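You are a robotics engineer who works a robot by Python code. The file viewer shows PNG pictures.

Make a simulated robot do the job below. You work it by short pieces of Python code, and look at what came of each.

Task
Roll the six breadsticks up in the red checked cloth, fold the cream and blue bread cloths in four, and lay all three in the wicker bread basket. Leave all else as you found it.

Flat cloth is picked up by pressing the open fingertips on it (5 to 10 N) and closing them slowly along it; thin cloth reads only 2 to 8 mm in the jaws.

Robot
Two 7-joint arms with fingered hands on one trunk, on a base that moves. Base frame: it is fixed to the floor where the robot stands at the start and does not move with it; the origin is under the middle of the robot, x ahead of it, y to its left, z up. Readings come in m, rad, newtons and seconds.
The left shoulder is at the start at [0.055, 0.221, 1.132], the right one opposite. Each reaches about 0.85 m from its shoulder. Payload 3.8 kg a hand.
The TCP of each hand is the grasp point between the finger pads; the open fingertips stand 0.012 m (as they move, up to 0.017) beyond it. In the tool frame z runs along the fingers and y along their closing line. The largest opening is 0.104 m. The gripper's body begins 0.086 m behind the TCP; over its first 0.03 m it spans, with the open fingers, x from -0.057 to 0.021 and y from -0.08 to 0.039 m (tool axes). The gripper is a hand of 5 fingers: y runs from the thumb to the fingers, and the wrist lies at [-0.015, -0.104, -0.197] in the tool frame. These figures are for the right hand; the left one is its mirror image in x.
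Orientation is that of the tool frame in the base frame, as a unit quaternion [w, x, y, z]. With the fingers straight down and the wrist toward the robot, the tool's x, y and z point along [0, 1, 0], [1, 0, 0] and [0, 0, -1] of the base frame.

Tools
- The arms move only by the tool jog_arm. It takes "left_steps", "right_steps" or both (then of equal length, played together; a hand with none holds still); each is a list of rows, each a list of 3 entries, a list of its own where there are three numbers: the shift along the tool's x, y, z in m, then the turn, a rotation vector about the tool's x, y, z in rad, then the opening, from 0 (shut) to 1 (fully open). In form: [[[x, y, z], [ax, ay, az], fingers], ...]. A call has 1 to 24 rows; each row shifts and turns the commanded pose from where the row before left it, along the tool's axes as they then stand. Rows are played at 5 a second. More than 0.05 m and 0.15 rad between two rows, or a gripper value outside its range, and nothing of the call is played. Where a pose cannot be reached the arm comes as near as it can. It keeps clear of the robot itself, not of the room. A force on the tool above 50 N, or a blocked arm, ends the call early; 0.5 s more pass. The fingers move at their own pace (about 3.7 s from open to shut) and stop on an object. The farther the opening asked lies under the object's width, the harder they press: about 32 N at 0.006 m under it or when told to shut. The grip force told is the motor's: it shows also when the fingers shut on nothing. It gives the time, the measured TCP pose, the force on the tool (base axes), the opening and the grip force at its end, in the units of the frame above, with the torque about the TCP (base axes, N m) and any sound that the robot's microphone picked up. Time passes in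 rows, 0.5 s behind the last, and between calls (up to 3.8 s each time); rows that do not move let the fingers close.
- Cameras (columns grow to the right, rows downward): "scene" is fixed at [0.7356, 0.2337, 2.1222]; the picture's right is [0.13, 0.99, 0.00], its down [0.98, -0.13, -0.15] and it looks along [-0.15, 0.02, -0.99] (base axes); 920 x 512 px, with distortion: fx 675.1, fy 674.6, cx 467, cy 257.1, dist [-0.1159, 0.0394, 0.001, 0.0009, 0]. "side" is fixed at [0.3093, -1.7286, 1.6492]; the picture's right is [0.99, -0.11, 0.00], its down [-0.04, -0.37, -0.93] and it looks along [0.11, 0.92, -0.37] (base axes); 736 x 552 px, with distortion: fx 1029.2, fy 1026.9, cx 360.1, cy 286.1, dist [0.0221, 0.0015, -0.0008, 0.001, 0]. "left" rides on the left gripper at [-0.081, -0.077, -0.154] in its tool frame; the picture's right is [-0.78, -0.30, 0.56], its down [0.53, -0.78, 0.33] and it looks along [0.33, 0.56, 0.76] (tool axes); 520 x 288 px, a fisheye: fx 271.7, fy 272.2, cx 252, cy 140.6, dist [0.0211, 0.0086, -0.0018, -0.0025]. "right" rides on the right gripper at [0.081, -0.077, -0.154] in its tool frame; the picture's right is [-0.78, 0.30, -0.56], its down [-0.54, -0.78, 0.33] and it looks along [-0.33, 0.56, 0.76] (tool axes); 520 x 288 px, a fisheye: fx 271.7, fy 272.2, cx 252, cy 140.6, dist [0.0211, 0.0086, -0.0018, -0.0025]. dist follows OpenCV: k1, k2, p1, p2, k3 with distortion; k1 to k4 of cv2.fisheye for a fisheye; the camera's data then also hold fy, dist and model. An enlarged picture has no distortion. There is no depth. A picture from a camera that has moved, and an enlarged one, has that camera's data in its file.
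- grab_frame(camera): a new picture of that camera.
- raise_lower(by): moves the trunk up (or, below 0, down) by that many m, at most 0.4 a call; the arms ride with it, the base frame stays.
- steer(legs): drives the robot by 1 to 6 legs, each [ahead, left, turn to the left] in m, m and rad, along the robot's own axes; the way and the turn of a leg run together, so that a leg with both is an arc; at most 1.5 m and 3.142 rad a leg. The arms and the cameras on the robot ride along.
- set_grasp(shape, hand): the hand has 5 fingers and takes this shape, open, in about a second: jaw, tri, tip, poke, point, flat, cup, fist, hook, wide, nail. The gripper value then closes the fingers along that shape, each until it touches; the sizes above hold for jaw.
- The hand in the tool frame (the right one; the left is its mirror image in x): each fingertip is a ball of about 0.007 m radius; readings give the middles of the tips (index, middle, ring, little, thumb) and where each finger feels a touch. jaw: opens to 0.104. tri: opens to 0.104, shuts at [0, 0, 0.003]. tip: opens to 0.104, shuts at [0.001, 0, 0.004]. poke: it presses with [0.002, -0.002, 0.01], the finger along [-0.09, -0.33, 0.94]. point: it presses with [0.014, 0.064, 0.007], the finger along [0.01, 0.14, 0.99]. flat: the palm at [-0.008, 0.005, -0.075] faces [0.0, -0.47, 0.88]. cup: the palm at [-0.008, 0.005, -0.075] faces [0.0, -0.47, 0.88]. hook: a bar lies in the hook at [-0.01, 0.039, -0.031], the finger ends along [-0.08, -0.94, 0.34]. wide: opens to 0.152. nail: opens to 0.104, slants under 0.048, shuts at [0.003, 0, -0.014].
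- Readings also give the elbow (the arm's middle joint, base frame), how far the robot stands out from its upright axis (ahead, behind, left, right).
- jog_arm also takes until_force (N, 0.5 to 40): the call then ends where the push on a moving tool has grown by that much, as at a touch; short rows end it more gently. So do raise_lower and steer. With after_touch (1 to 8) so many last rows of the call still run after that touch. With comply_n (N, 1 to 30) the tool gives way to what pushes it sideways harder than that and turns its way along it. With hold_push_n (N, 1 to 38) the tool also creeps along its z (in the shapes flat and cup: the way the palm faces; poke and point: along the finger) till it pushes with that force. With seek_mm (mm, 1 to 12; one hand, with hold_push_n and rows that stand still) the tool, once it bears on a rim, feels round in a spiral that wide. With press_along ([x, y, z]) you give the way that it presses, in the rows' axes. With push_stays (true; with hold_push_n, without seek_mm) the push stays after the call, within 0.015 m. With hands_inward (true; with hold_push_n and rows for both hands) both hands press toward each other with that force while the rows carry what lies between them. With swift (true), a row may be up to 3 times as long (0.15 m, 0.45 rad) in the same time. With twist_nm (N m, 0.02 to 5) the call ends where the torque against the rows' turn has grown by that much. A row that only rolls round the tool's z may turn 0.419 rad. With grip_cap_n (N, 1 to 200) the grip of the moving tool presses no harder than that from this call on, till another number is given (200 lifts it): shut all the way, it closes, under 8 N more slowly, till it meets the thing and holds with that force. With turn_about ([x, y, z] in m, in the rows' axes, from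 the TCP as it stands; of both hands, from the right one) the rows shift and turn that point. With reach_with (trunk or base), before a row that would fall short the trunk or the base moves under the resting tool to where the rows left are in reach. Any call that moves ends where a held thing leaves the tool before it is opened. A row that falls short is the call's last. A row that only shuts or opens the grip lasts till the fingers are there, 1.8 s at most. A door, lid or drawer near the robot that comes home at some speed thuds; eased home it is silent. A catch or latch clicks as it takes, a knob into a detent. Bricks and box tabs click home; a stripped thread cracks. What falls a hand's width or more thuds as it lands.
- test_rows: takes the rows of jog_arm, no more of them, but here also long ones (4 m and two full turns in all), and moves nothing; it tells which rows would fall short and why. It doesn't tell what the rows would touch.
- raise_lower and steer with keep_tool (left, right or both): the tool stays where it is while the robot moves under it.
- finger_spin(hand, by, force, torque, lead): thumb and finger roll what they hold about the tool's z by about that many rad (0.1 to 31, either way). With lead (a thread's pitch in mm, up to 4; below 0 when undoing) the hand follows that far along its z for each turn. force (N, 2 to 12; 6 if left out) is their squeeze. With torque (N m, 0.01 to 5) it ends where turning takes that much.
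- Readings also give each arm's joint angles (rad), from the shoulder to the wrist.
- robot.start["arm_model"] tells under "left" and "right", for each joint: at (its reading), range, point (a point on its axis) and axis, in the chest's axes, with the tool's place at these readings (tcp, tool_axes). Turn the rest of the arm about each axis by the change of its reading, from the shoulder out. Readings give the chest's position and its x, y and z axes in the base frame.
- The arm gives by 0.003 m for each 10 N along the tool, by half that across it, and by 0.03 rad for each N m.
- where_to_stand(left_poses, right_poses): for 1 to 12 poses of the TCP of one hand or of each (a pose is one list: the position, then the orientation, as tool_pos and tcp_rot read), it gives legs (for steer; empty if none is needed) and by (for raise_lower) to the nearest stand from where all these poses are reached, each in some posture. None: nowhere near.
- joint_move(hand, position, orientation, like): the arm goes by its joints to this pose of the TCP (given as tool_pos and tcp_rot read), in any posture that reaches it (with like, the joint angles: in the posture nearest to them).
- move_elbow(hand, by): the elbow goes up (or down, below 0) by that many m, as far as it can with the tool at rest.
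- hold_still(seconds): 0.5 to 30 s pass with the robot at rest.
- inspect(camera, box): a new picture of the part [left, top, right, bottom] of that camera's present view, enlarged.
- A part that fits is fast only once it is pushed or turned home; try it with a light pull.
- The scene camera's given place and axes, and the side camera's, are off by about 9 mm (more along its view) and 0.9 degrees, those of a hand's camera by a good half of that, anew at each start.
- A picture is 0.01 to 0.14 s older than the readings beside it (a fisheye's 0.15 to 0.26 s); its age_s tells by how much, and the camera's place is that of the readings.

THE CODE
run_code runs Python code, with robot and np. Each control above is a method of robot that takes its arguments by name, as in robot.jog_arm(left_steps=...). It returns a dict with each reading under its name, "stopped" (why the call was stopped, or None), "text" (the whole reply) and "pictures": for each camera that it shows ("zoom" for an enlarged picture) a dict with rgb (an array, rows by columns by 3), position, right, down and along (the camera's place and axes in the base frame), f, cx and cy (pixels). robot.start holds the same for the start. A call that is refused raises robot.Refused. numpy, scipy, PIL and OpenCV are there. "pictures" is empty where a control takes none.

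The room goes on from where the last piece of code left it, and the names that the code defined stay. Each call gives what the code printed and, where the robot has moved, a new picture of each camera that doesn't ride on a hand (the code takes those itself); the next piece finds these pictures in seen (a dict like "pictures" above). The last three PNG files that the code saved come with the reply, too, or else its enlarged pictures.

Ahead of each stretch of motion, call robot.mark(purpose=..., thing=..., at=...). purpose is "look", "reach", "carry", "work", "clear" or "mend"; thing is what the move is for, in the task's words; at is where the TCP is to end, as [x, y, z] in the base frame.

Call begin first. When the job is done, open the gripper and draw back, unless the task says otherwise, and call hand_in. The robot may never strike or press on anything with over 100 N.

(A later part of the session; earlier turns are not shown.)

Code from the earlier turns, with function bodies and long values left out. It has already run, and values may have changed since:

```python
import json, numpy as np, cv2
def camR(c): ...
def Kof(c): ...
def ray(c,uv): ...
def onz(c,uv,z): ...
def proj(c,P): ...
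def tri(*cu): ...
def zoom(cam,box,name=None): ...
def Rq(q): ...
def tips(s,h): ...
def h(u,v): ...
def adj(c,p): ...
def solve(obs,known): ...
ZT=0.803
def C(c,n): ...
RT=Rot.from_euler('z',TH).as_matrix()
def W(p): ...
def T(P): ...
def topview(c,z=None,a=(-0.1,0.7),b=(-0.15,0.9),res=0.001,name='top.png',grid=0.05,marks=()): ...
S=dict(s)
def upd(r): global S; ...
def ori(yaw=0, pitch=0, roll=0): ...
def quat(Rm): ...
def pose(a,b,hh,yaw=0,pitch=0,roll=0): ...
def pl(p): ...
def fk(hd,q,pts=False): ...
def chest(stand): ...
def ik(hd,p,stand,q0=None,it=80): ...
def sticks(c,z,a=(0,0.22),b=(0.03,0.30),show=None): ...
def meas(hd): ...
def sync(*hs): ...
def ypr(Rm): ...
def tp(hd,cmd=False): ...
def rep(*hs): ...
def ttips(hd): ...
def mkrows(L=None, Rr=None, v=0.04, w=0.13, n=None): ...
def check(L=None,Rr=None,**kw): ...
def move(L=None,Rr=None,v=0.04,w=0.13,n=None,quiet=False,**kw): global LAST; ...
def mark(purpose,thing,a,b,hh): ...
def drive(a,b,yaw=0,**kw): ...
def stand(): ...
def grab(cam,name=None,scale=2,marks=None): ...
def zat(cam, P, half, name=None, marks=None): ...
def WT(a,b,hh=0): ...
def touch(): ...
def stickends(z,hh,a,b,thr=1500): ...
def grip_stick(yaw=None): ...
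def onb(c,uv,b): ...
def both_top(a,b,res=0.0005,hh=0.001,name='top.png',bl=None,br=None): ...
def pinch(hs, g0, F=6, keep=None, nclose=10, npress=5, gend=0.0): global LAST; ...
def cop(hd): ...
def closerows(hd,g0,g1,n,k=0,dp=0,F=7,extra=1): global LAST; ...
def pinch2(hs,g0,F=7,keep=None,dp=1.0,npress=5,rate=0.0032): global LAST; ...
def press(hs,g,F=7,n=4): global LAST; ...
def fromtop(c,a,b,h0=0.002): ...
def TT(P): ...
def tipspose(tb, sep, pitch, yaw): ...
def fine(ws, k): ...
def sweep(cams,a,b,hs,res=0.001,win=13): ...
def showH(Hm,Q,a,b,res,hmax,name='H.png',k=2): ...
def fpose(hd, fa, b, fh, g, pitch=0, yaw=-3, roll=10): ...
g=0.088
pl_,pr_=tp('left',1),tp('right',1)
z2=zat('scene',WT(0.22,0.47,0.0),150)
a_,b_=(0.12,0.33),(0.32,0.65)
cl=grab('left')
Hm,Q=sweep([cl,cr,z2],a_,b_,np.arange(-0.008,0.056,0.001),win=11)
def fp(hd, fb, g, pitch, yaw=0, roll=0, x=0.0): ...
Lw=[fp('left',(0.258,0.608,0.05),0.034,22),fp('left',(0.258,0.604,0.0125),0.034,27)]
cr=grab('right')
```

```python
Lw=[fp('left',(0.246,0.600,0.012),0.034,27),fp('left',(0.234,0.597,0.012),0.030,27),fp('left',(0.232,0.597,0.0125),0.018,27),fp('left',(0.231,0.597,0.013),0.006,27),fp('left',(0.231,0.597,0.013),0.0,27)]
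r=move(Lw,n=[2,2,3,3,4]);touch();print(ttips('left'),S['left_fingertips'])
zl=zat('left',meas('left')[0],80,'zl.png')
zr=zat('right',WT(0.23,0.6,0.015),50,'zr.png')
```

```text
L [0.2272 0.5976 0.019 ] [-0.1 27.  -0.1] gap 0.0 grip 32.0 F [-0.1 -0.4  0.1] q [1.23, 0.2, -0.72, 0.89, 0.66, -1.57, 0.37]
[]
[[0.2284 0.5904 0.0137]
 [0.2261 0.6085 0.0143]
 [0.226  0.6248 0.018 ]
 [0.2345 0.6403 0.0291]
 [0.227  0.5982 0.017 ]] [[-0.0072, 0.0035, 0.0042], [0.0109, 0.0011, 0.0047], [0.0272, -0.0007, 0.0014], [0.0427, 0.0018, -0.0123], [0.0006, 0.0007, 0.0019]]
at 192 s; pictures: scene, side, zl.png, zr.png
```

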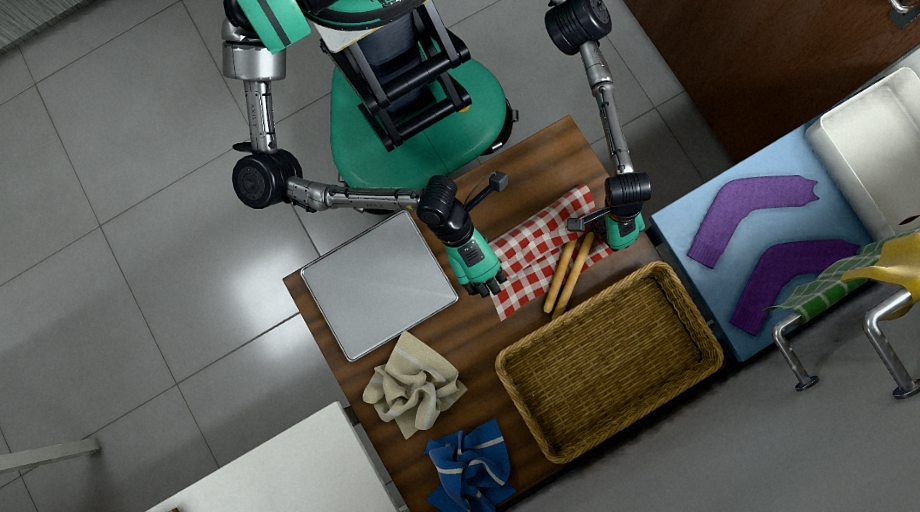

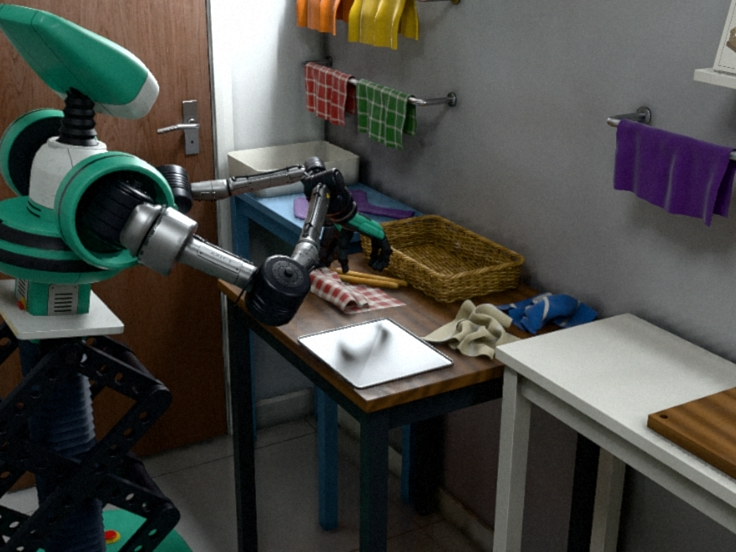

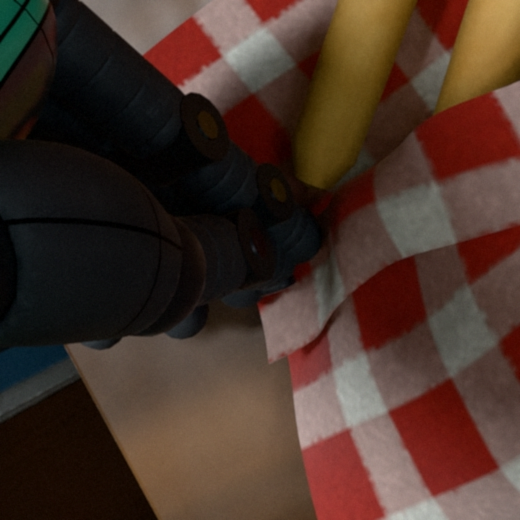

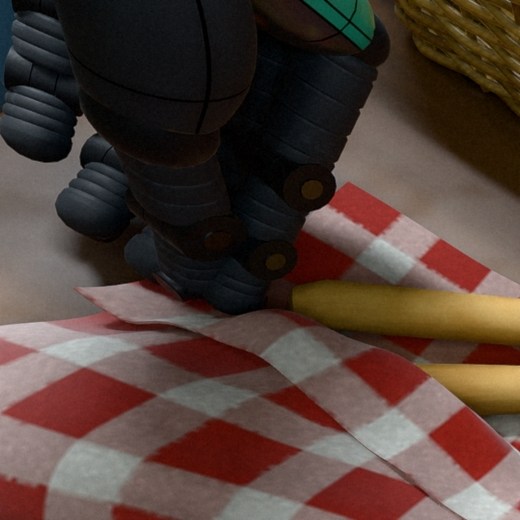

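```python
r=move([(0.222,0.598,0.046,0,22,0,0.0)],n=[4]);print(S['left_fingertips'])
zl=zat('left',meas('left')[0],110,'zl.png')
zr=zat('right',WT(0.22,0.58,0.025),70,'zr.png')
```

```text
L [0.2223 0.5987 0.0453] [ 0.  22.   0.1] gap 0.0 grip 2.8 F [0. 0. 0.] q [1.19, 0.29, -0.74, 1.11, 0.67, -1.6, 0.45]
[[-0.0073, 0.0027, 0.0041], [0.0122, 0.003, 0.0038], [0.0272, 0.0033, 0.0011], [0.0433, 0.0062, -0.0124], [0.0017, -0.0007, -0.0003]]
at 195 s; pictures: scene, side, zl.png, zr.png
```

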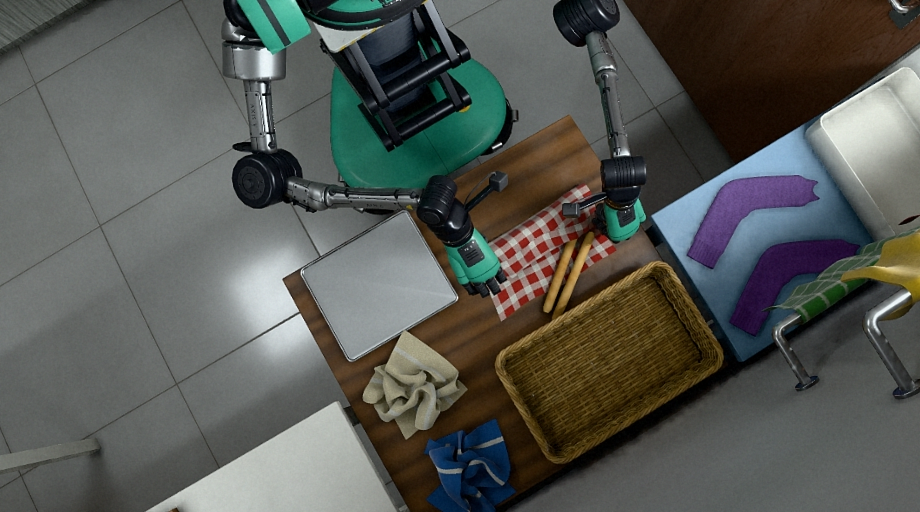

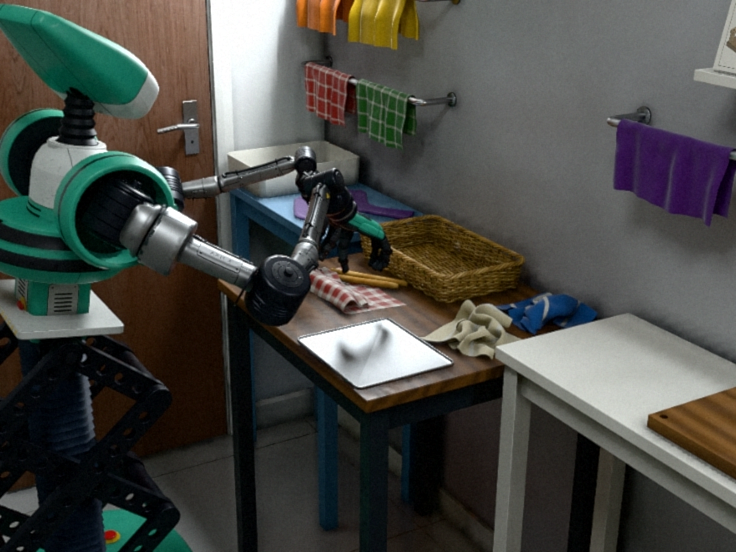

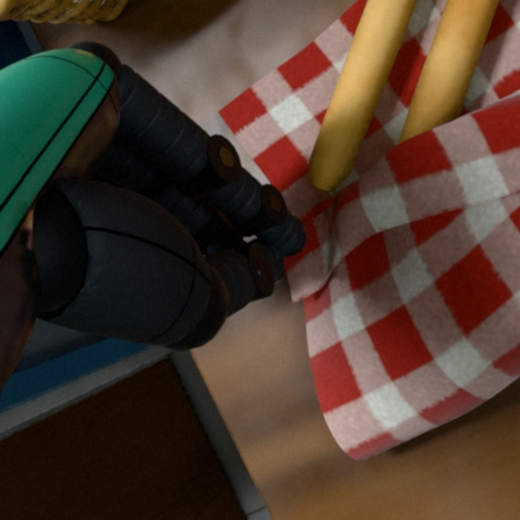

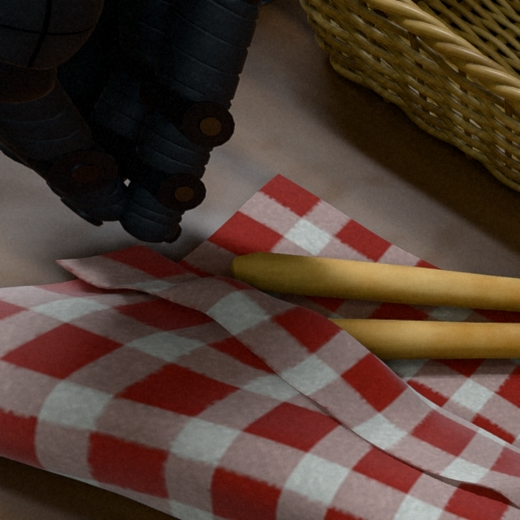

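```python
mark('mend','red checked cloth',0.205,0.465,0.03)
Lw=[(0.19,0.63,0.09,-8,10,-4,0.035),(0.14,0.665,0.13,-15,0,-6,0.035)]
Rw=[(0.2,0.42,0.09,50,0,3,0.07),(0.204,0.465,0.048,90,0,0,0.07)]
check(Lw,Rw)
r=move(Lw,Rw);print(ttips('right'),S['right_fingertips'])
cr=grab('right','r.png',2);cl=grab('left')
z=zat('side',WT(0.2,0.43,0.02),55,'z.png')
z2=zat('scene',WT(0.22,0.47,0.0),150)
a_,b_=(0.12,0.33),(0.32,0.65)
Hm,Q=sweep([cl,cr],a_,b_,np.arange(-0.008,0.056,0.001),win=11)
for b in (0.42,0.44,0.47,0.50,0.53):
    print(b,[int(round(Hm[int((a_[1]-a)/.001),int((b_[1]-b)/.001)]*1000)) for a in np.arange(0.15,0.27,0.01)])
```

```text
13 rows: every row is in reach
left 
L [0.1401 0.6654 0.1301] [-15.   -0.1  -6. ] gap 0.0343 grip 0.1 F [-0.   0.2 -0.1] q [0.79, 0.77, -0.39, 1.92, 0.92, -1.47, 0.35]
R [0.2036 0.4657 0.0471] [89.8 -0.2  0.3] gap 0.071 grip 0.2 F [ 0.7 -0.2 -0.3] q [1.29, 0.16, -0.91, 0.88, 1.42, -1.36, -1.05]
[[0.1978 0.5079 0.0434]
 [0.214  0.5079 0.0427]
 [0.2324 0.5081 0.0458]
 [0.2455 0.5059 0.0592]
 [0.2034 0.4228 0.0435]] [[0.006, 0.0422, 0.0039], [-0.0102, 0.0422, 0.0045], [-0.0286, 0.0425, 0.0013], [-0.0417, 0.0404, -0.0122], [0.0001, -0.0429, 0.0035]]
0.42 [10, 21, 32, 34, 19, 34, 1, -1, 31, 41, -6, 51, 49]
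0.44 [7, 21, 31, 33, 15, 25, 36, 36, -8, 11, 36, 55, 54]
0.47 [3, 30, 33, 33, 30, 46, -5, 31, 33, 32, 35, 13, -4]
0.5 [7, 31, 34, 32, 27, 27, 4, 0, 45, 8, 35, 1, -2]
0.53 [54, 32, 35, 4, 27, 45, 0, -1, 2, 1, 9, 10, 9]
at 198 s; pictures: scene, side, r.png, z.png
```

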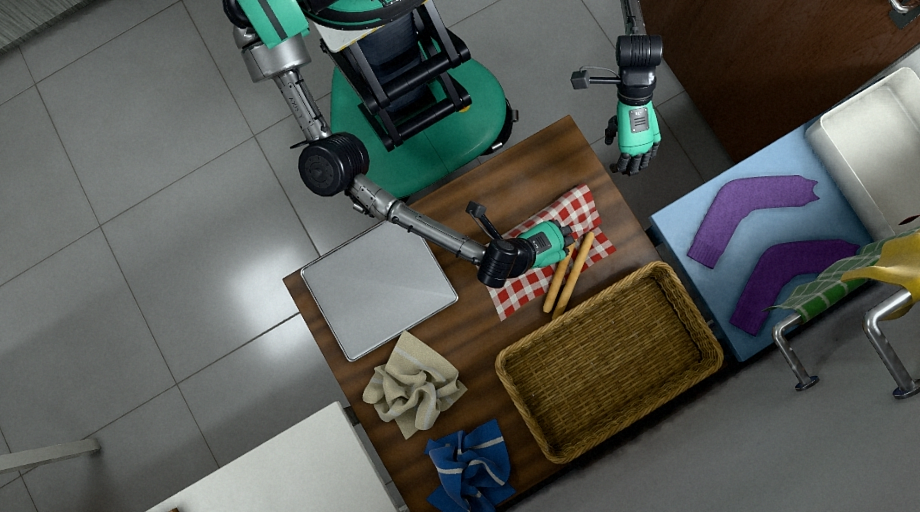

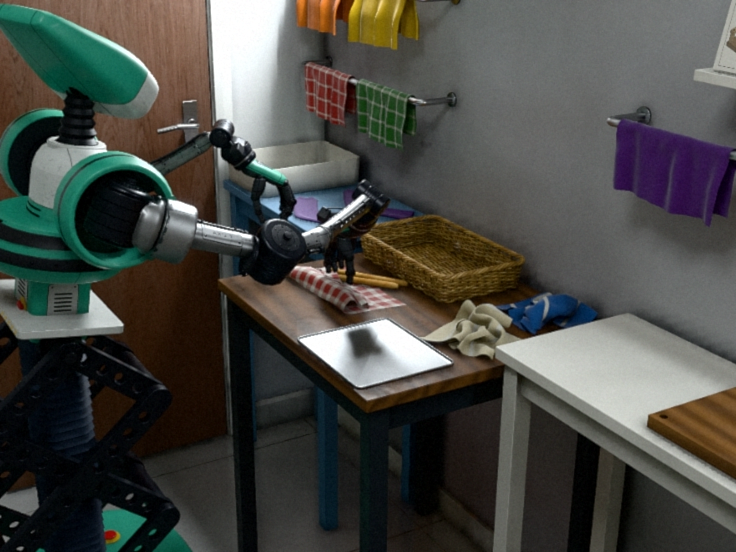

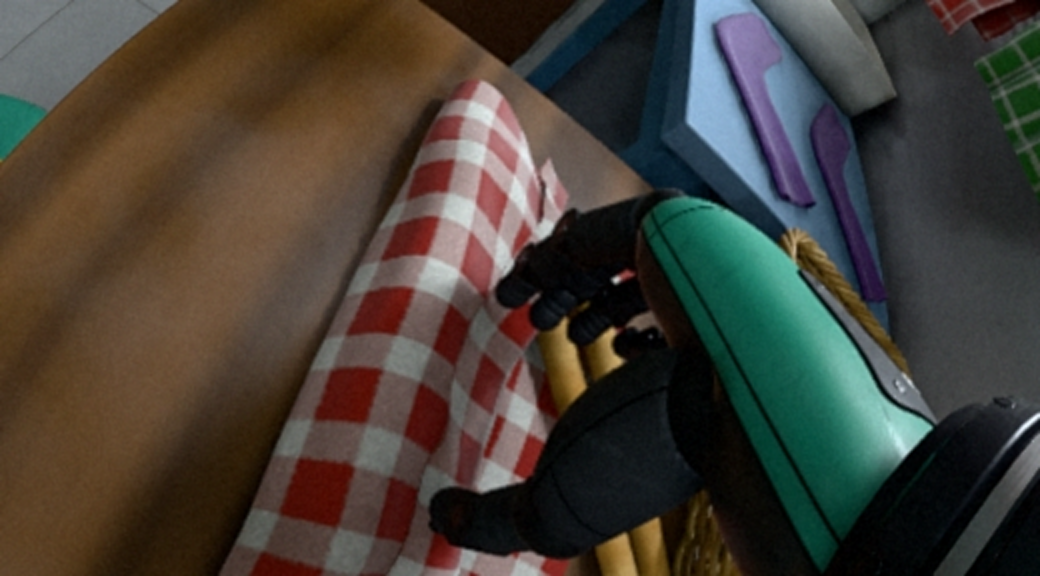

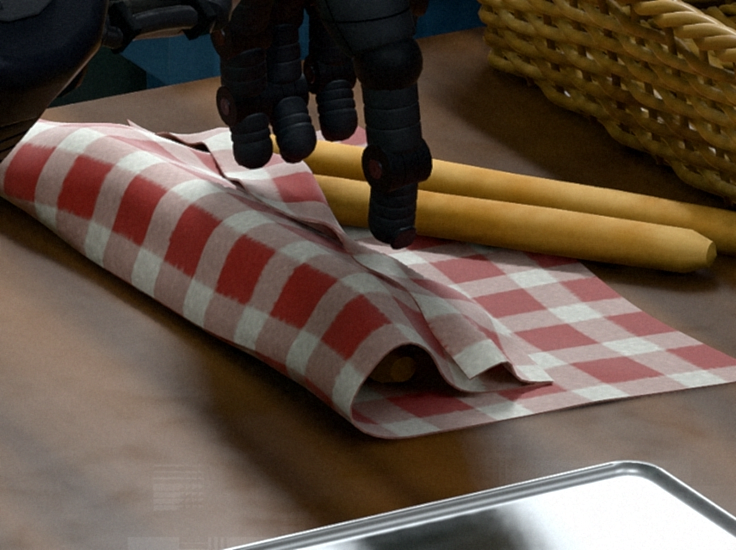

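```python
print(onb(z,(402,368),0.39))
r=move(Rr=[(0.2035,0.465,0.033,91,0,0,0.07),(0.2035,0.465,0.021,91,0,0,0.07)],n=[3,8],until_force=4)
print(cop('right'),ttips('right'));touch()
cr=grab('right','r.png',2)
z=zat('side',WT(0.2,0.43,0.02),55,'z.png')
```

```text
[0.188  0.39   0.0052]
STOPPED stopped in row 7 (right hand): the force on the tool changed by as much as was asked; the commanded pose now lies on the row's line, as far along as the tool got
R [0.2034 0.4662 0.0303] [91.  -0.5  0.2] gap 0.0705 grip 0.0 F [-0.1 -0.7  1.8] q [1.28, 0.14, -0.9, 0.83, 1.42, -1.35, -1.11]
[0.0033 0.0745 0.0007] [[0.1967 0.5084 0.0268]
 [0.2129 0.5086 0.0261]
 [0.2313 0.5092 0.0293]
 [0.2445 0.5072 0.0427]
 [0.204  0.4234 0.0264]]
[]
at 200 s; pictures: scene, side, r.png, z.png
```

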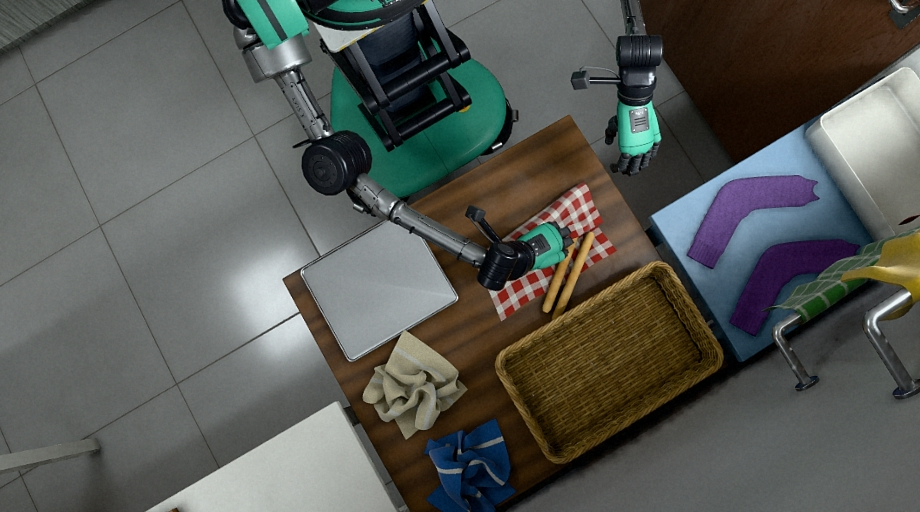

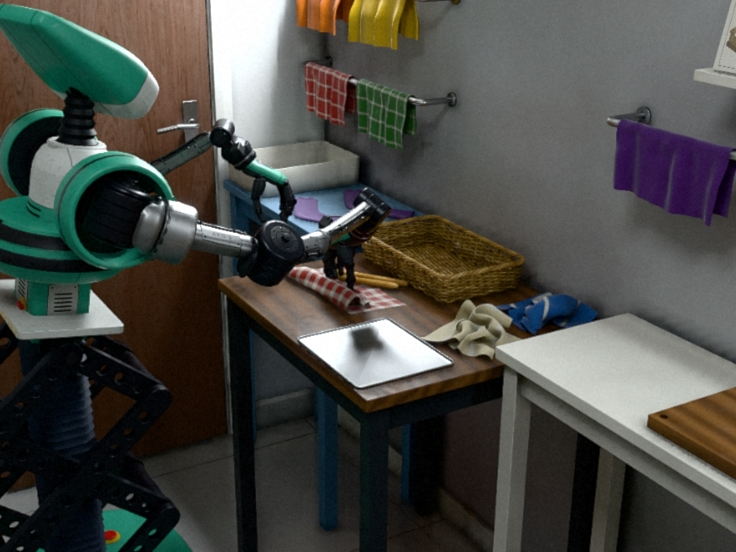

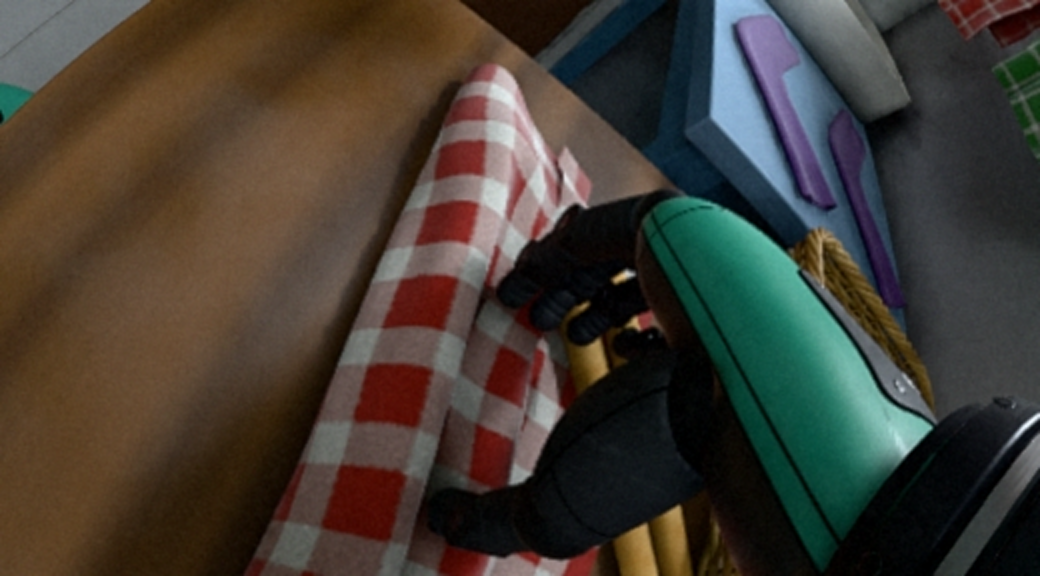

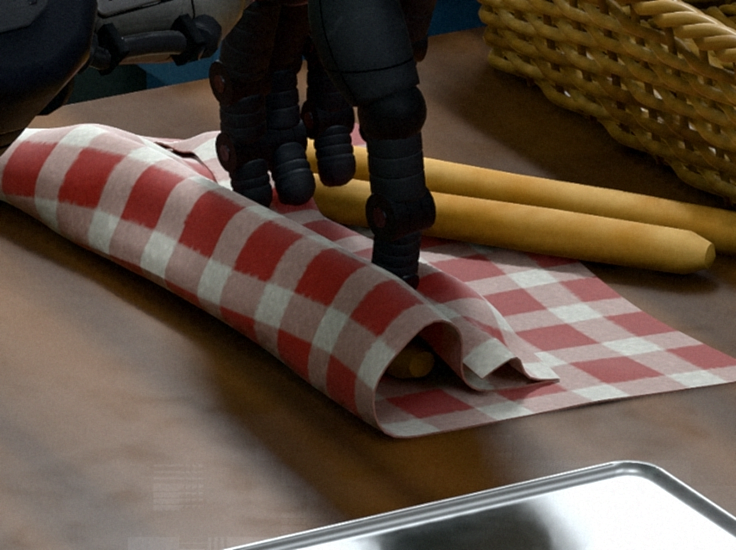

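```python
r=move(Rr=[(0.1995,0.466,0.0303,91,-0.5,1.0,0.07)],n=[4],hold_push_n=8);print(cop('right'),ttips('right'))
r=closerows('right',0.07,0.03,10,0,0,F=8,extra=0);print(ttips('right'))
cr=grab('right','r.png',2)
z=zat('side',WT(0.2,0.43,0.02),55,'z.png')
cl=grab('left','l.png',2)
```

```text
R [0.2009 0.4668 0.0295] [90.7 -0.6  0.2] gap 0.0694 grip 0.1 F [ 2.2 -0.8  8.6] q [1.26, 0.14, -0.9, 0.85, 1.42, -1.34, -1.1]
[0.0001 0.0229 0.0003] [[0.1944 0.5089 0.0261]
 [0.2106 0.5091 0.0254]
 [0.229  0.5096 0.0286]
 [0.2421 0.5076 0.042 ]
 [0.2014 0.4239 0.0255]]
R [0.1995 0.4667 0.03  ] [90.8 -0.6  0.8] gap 0.0398 grip 4.4 F [0.5 0.6 7. ] q [1.27, 0.14, -0.9, 0.85, 1.42, -1.35, -1.09]
[0.0054 0.0196 0.0003] [[0.0062, 0.0272, 0.0043], [-0.0106, 0.0268, 0.0033], [-0.0266, 0.0232, -0.0005], [-0.0438, 0.0254, -0.011], [-0.0006, -0.025, 0.0017]]
[[0.1929 0.4939 0.0261]
 [0.2097 0.4937 0.0269]
 [0.2258 0.4902 0.0304]
 [0.2431 0.4926 0.0407]
 [0.2004 0.4417 0.028 ]]
at 207 s; pictures: scene, side, r.png, z.png, l.png
```

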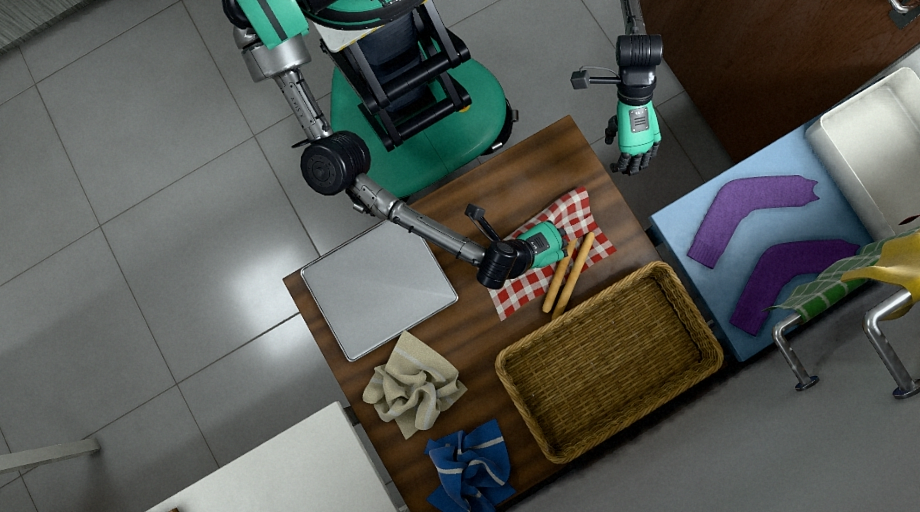

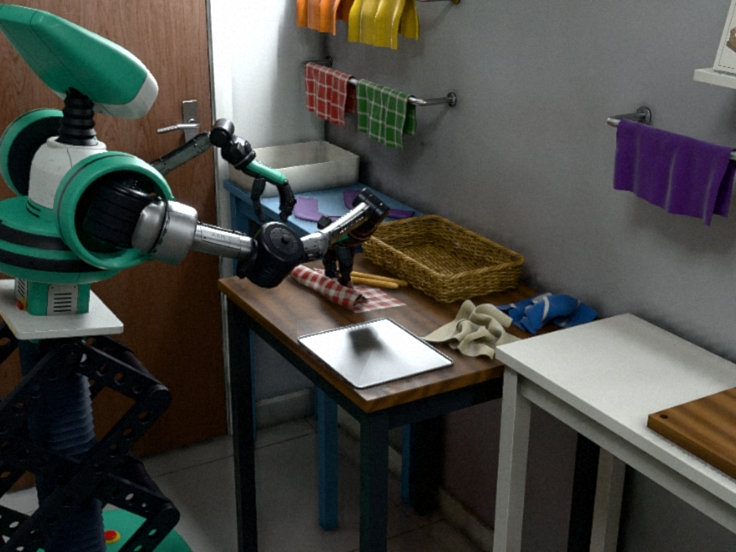

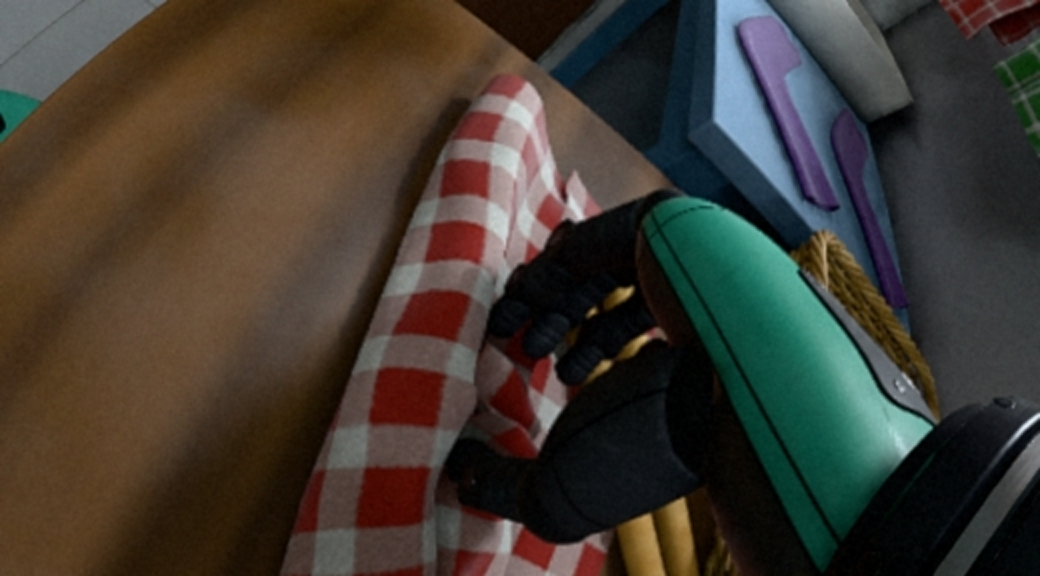

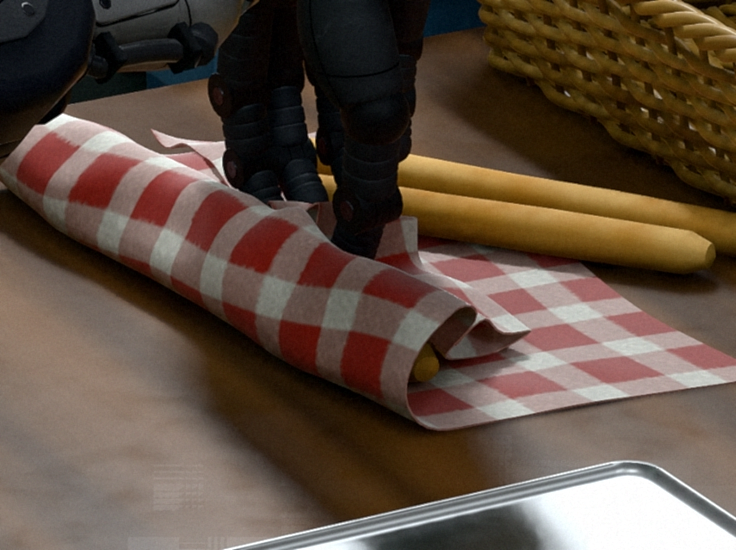

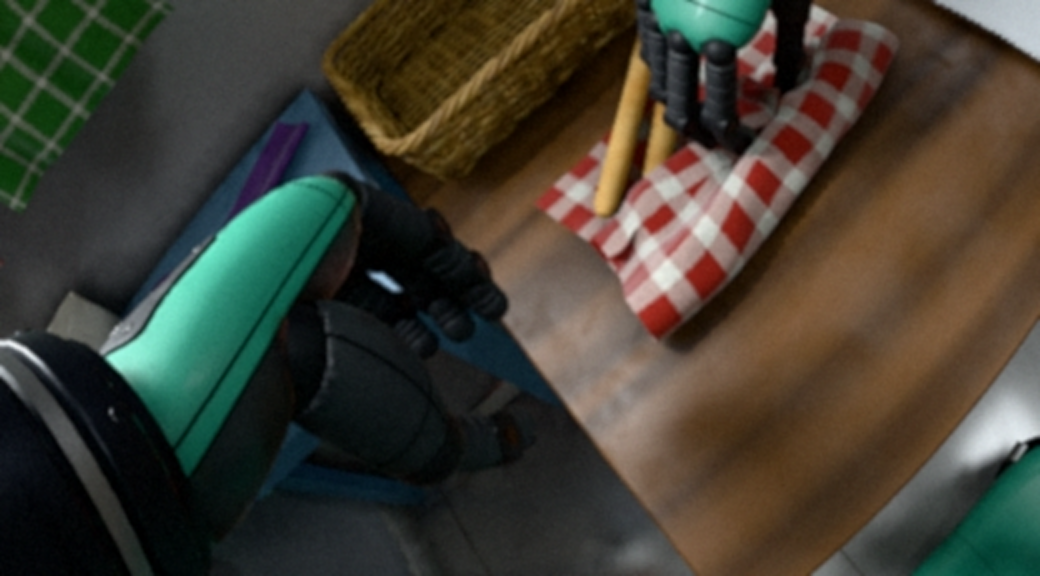

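```python
r=closerows('right',0.03,0.0,8,0,0,F=7,extra=4);print(ttips('right'));touch()
cr=grab('right','r.png',2)
z=zat('side',WT(0.2,0.43,0.02),55,'z.png')
```

```text
R [0.1996 0.4662 0.0296] [90.8 -0.5  0.8] gap 0.0177 grip 3.6 F [ 0.4 -0.2  6.7] q [1.27, 0.14, -0.9, 0.85, 1.42, -1.35, -1.09]
[0.0021 0.0026 0.0001] [[0.006, 0.0139, 0.0025], [-0.0108, 0.0155, 0.0025], [-0.0274, 0.0094, 0.001], [-0.0421, 0.0118, -0.0122], [-0.0002, -0.0133, 0.0019]]
[[0.1934 0.4801 0.0273]
 [0.2102 0.4819 0.0271]
 [0.2269 0.476  0.0283]
 [0.2417 0.4785 0.0413]
 [0.2    0.4529 0.0276]]
[]
at 212 s; pictures: scene, side, r.png, z.png
```

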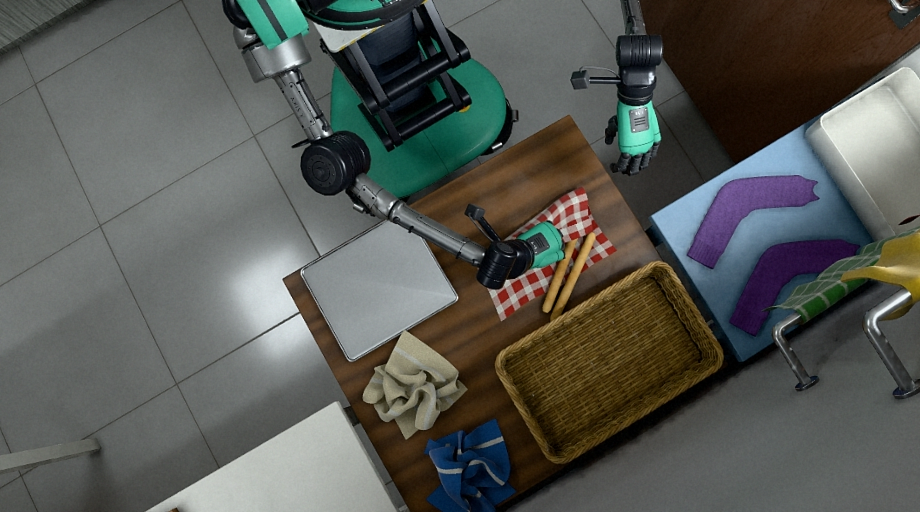

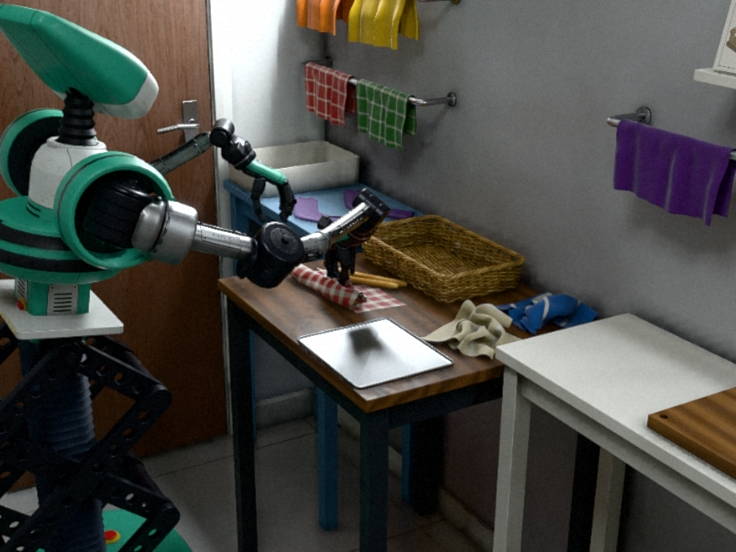

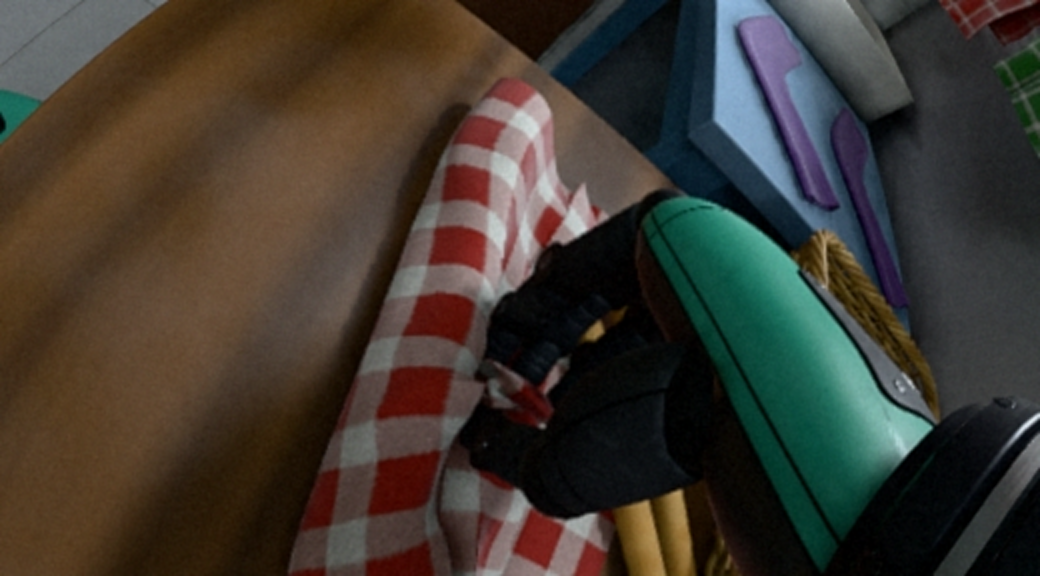

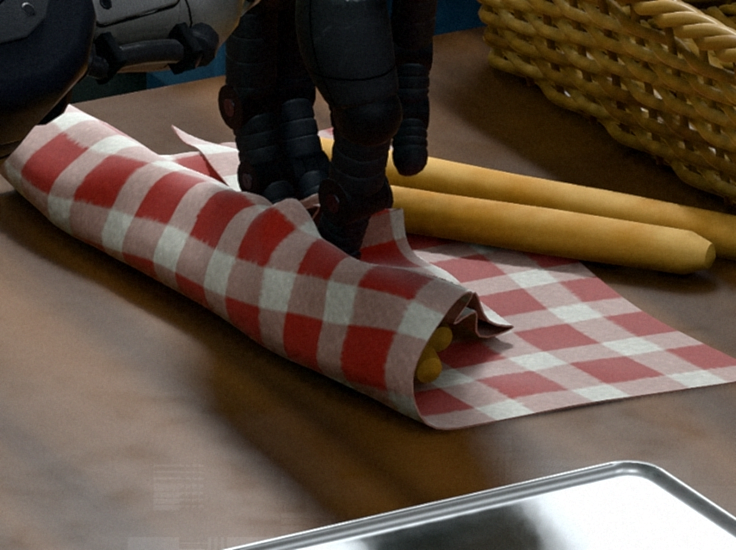

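```python
p=tp('right',1)
r=move(Rr=[(p[0],p[1],p[2]+0.002,*p[3:],0.0)],n=[3],grip_cap_n=200);print(S['right_fingertips'])
mark('mend','red checked cloth',0.15,0.47,0.09)
r=move(Rr=[(0.196,0.467,0.055,90,0,0,0.0),(0.165,0.472,0.09,90,-10,0,0.0)],n=[4,4])
cr=grab('right','r.png',2)
z=zat('side',WT(0.18,0.45,0.04),70,'z.png')
cl=grab('left','l.png',2)
```

```text
R [0.1993 0.4662 0.0302] [90.8 -0.5  0.8] gap 0.0062 grip 32.3 F [-0.9 -0.4  5.6] q [1.27, 0.14, -0.9, 0.85, 1.42, -1.35, -1.09]
[[0.0081, 0.0087, 0.0038], [-0.0113, 0.0121, 0.0043], [-0.0268, 0.0071, 0.0012], [-0.0416, 0.0082, -0.0124], [-0.0014, -0.0031, -0.0011]]
OFF right 0.004 0.005
R [0.1646 0.4719 0.086 ] [90.2 -9.8 -0. ] gap 0.0016 grip 31.9 F [ 0.5 -0.3 -0.6] q [1.15, 0.3, -0.79, 1.23, 1.49, -1.35, -0.94]
at 216 s; pictures: scene, side, r.png, z.png, l.png
```

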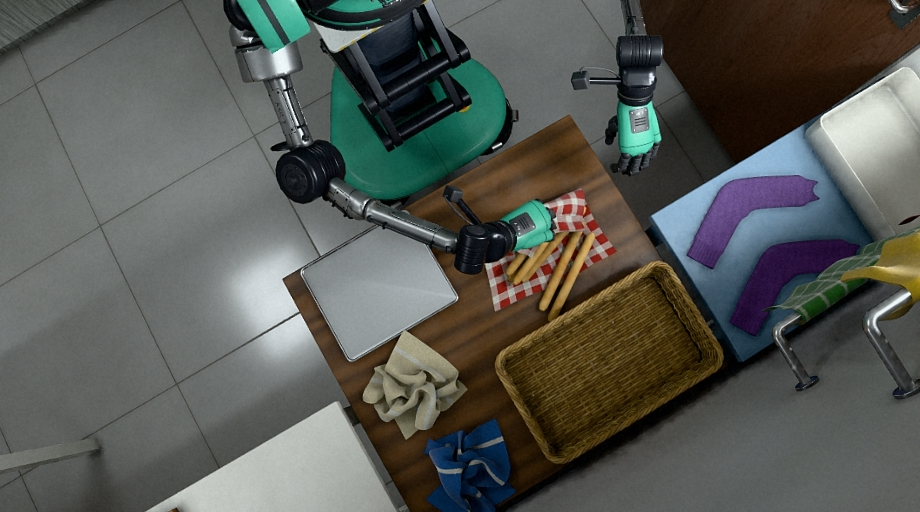

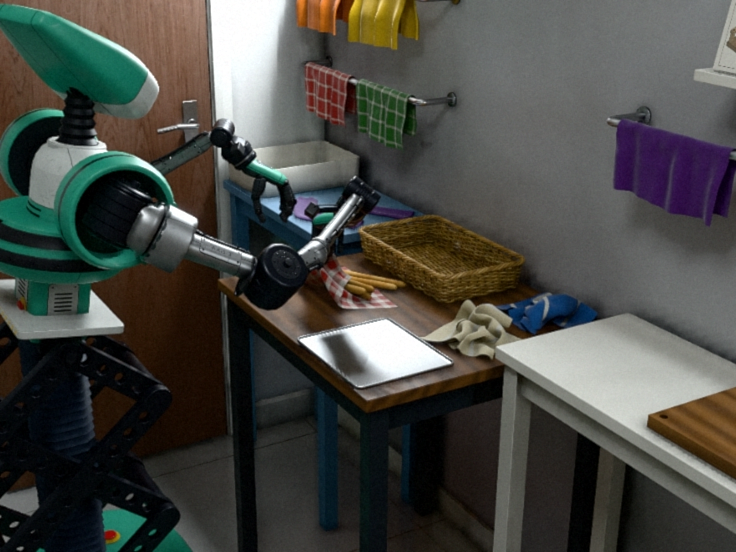

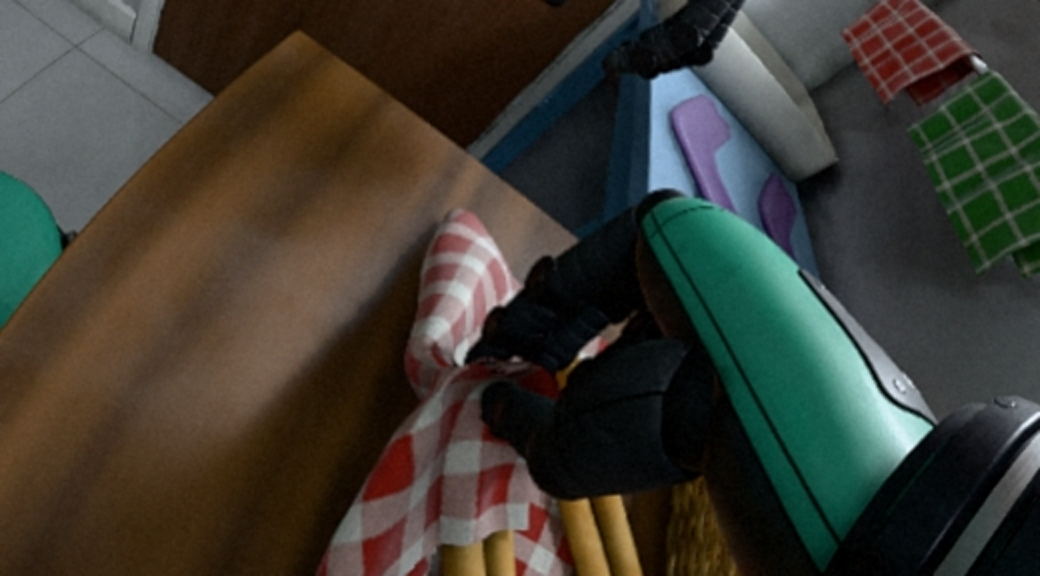

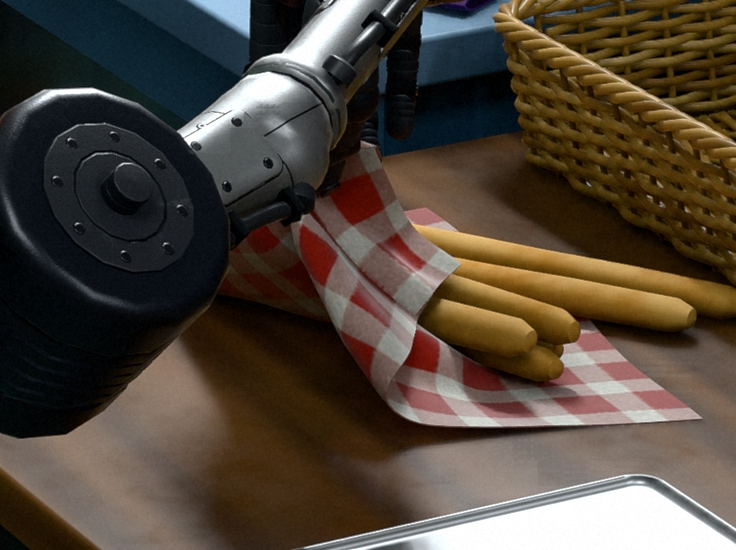

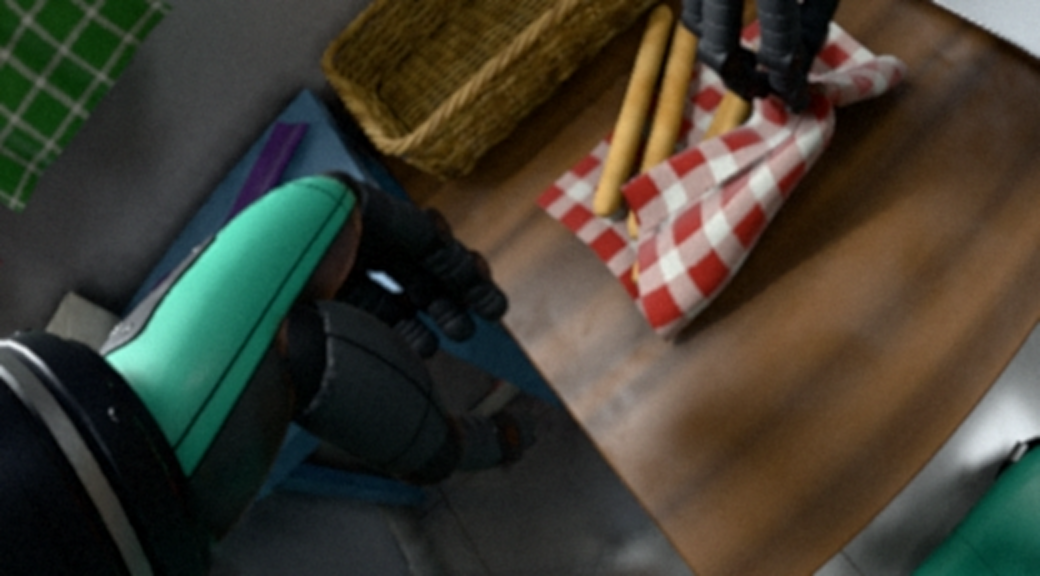

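```python
mark('mend','red checked cloth',0.0,0.485,0.03)
Rw=[(0.11,0.478,0.07,90,-20,0,0.0),(0.05,0.485,0.045,90,-32,0,0.0),(0.0,0.488,0.028,90,-42,0,0.0)]
check(None,Rw,v=0.018)
r=move(None,Rw,v=0.018)
z2=zat('scene',WT(0.15,0.47,0.0),170)
topview(z2,ZT+0.005,(-0.05,0.38),(0.28,0.7),0.0006)
cl=grab('left','l.png',2);cr=grab('right','r.png',2)
```

```text
11 rows: every row is in reach
right 
R [-0.0001  0.4876  0.0279] [ 89.8 -41.7  -0.3] gap 0.0008 grip 32.1 F [ 0.5 -0.3 -0.5] q [0.39, 0.52, -0.56, 1.83, 1.8, -1.0, -1.26]
at 218 s; pictures: scene, side, top.png, l.png, r.png
```

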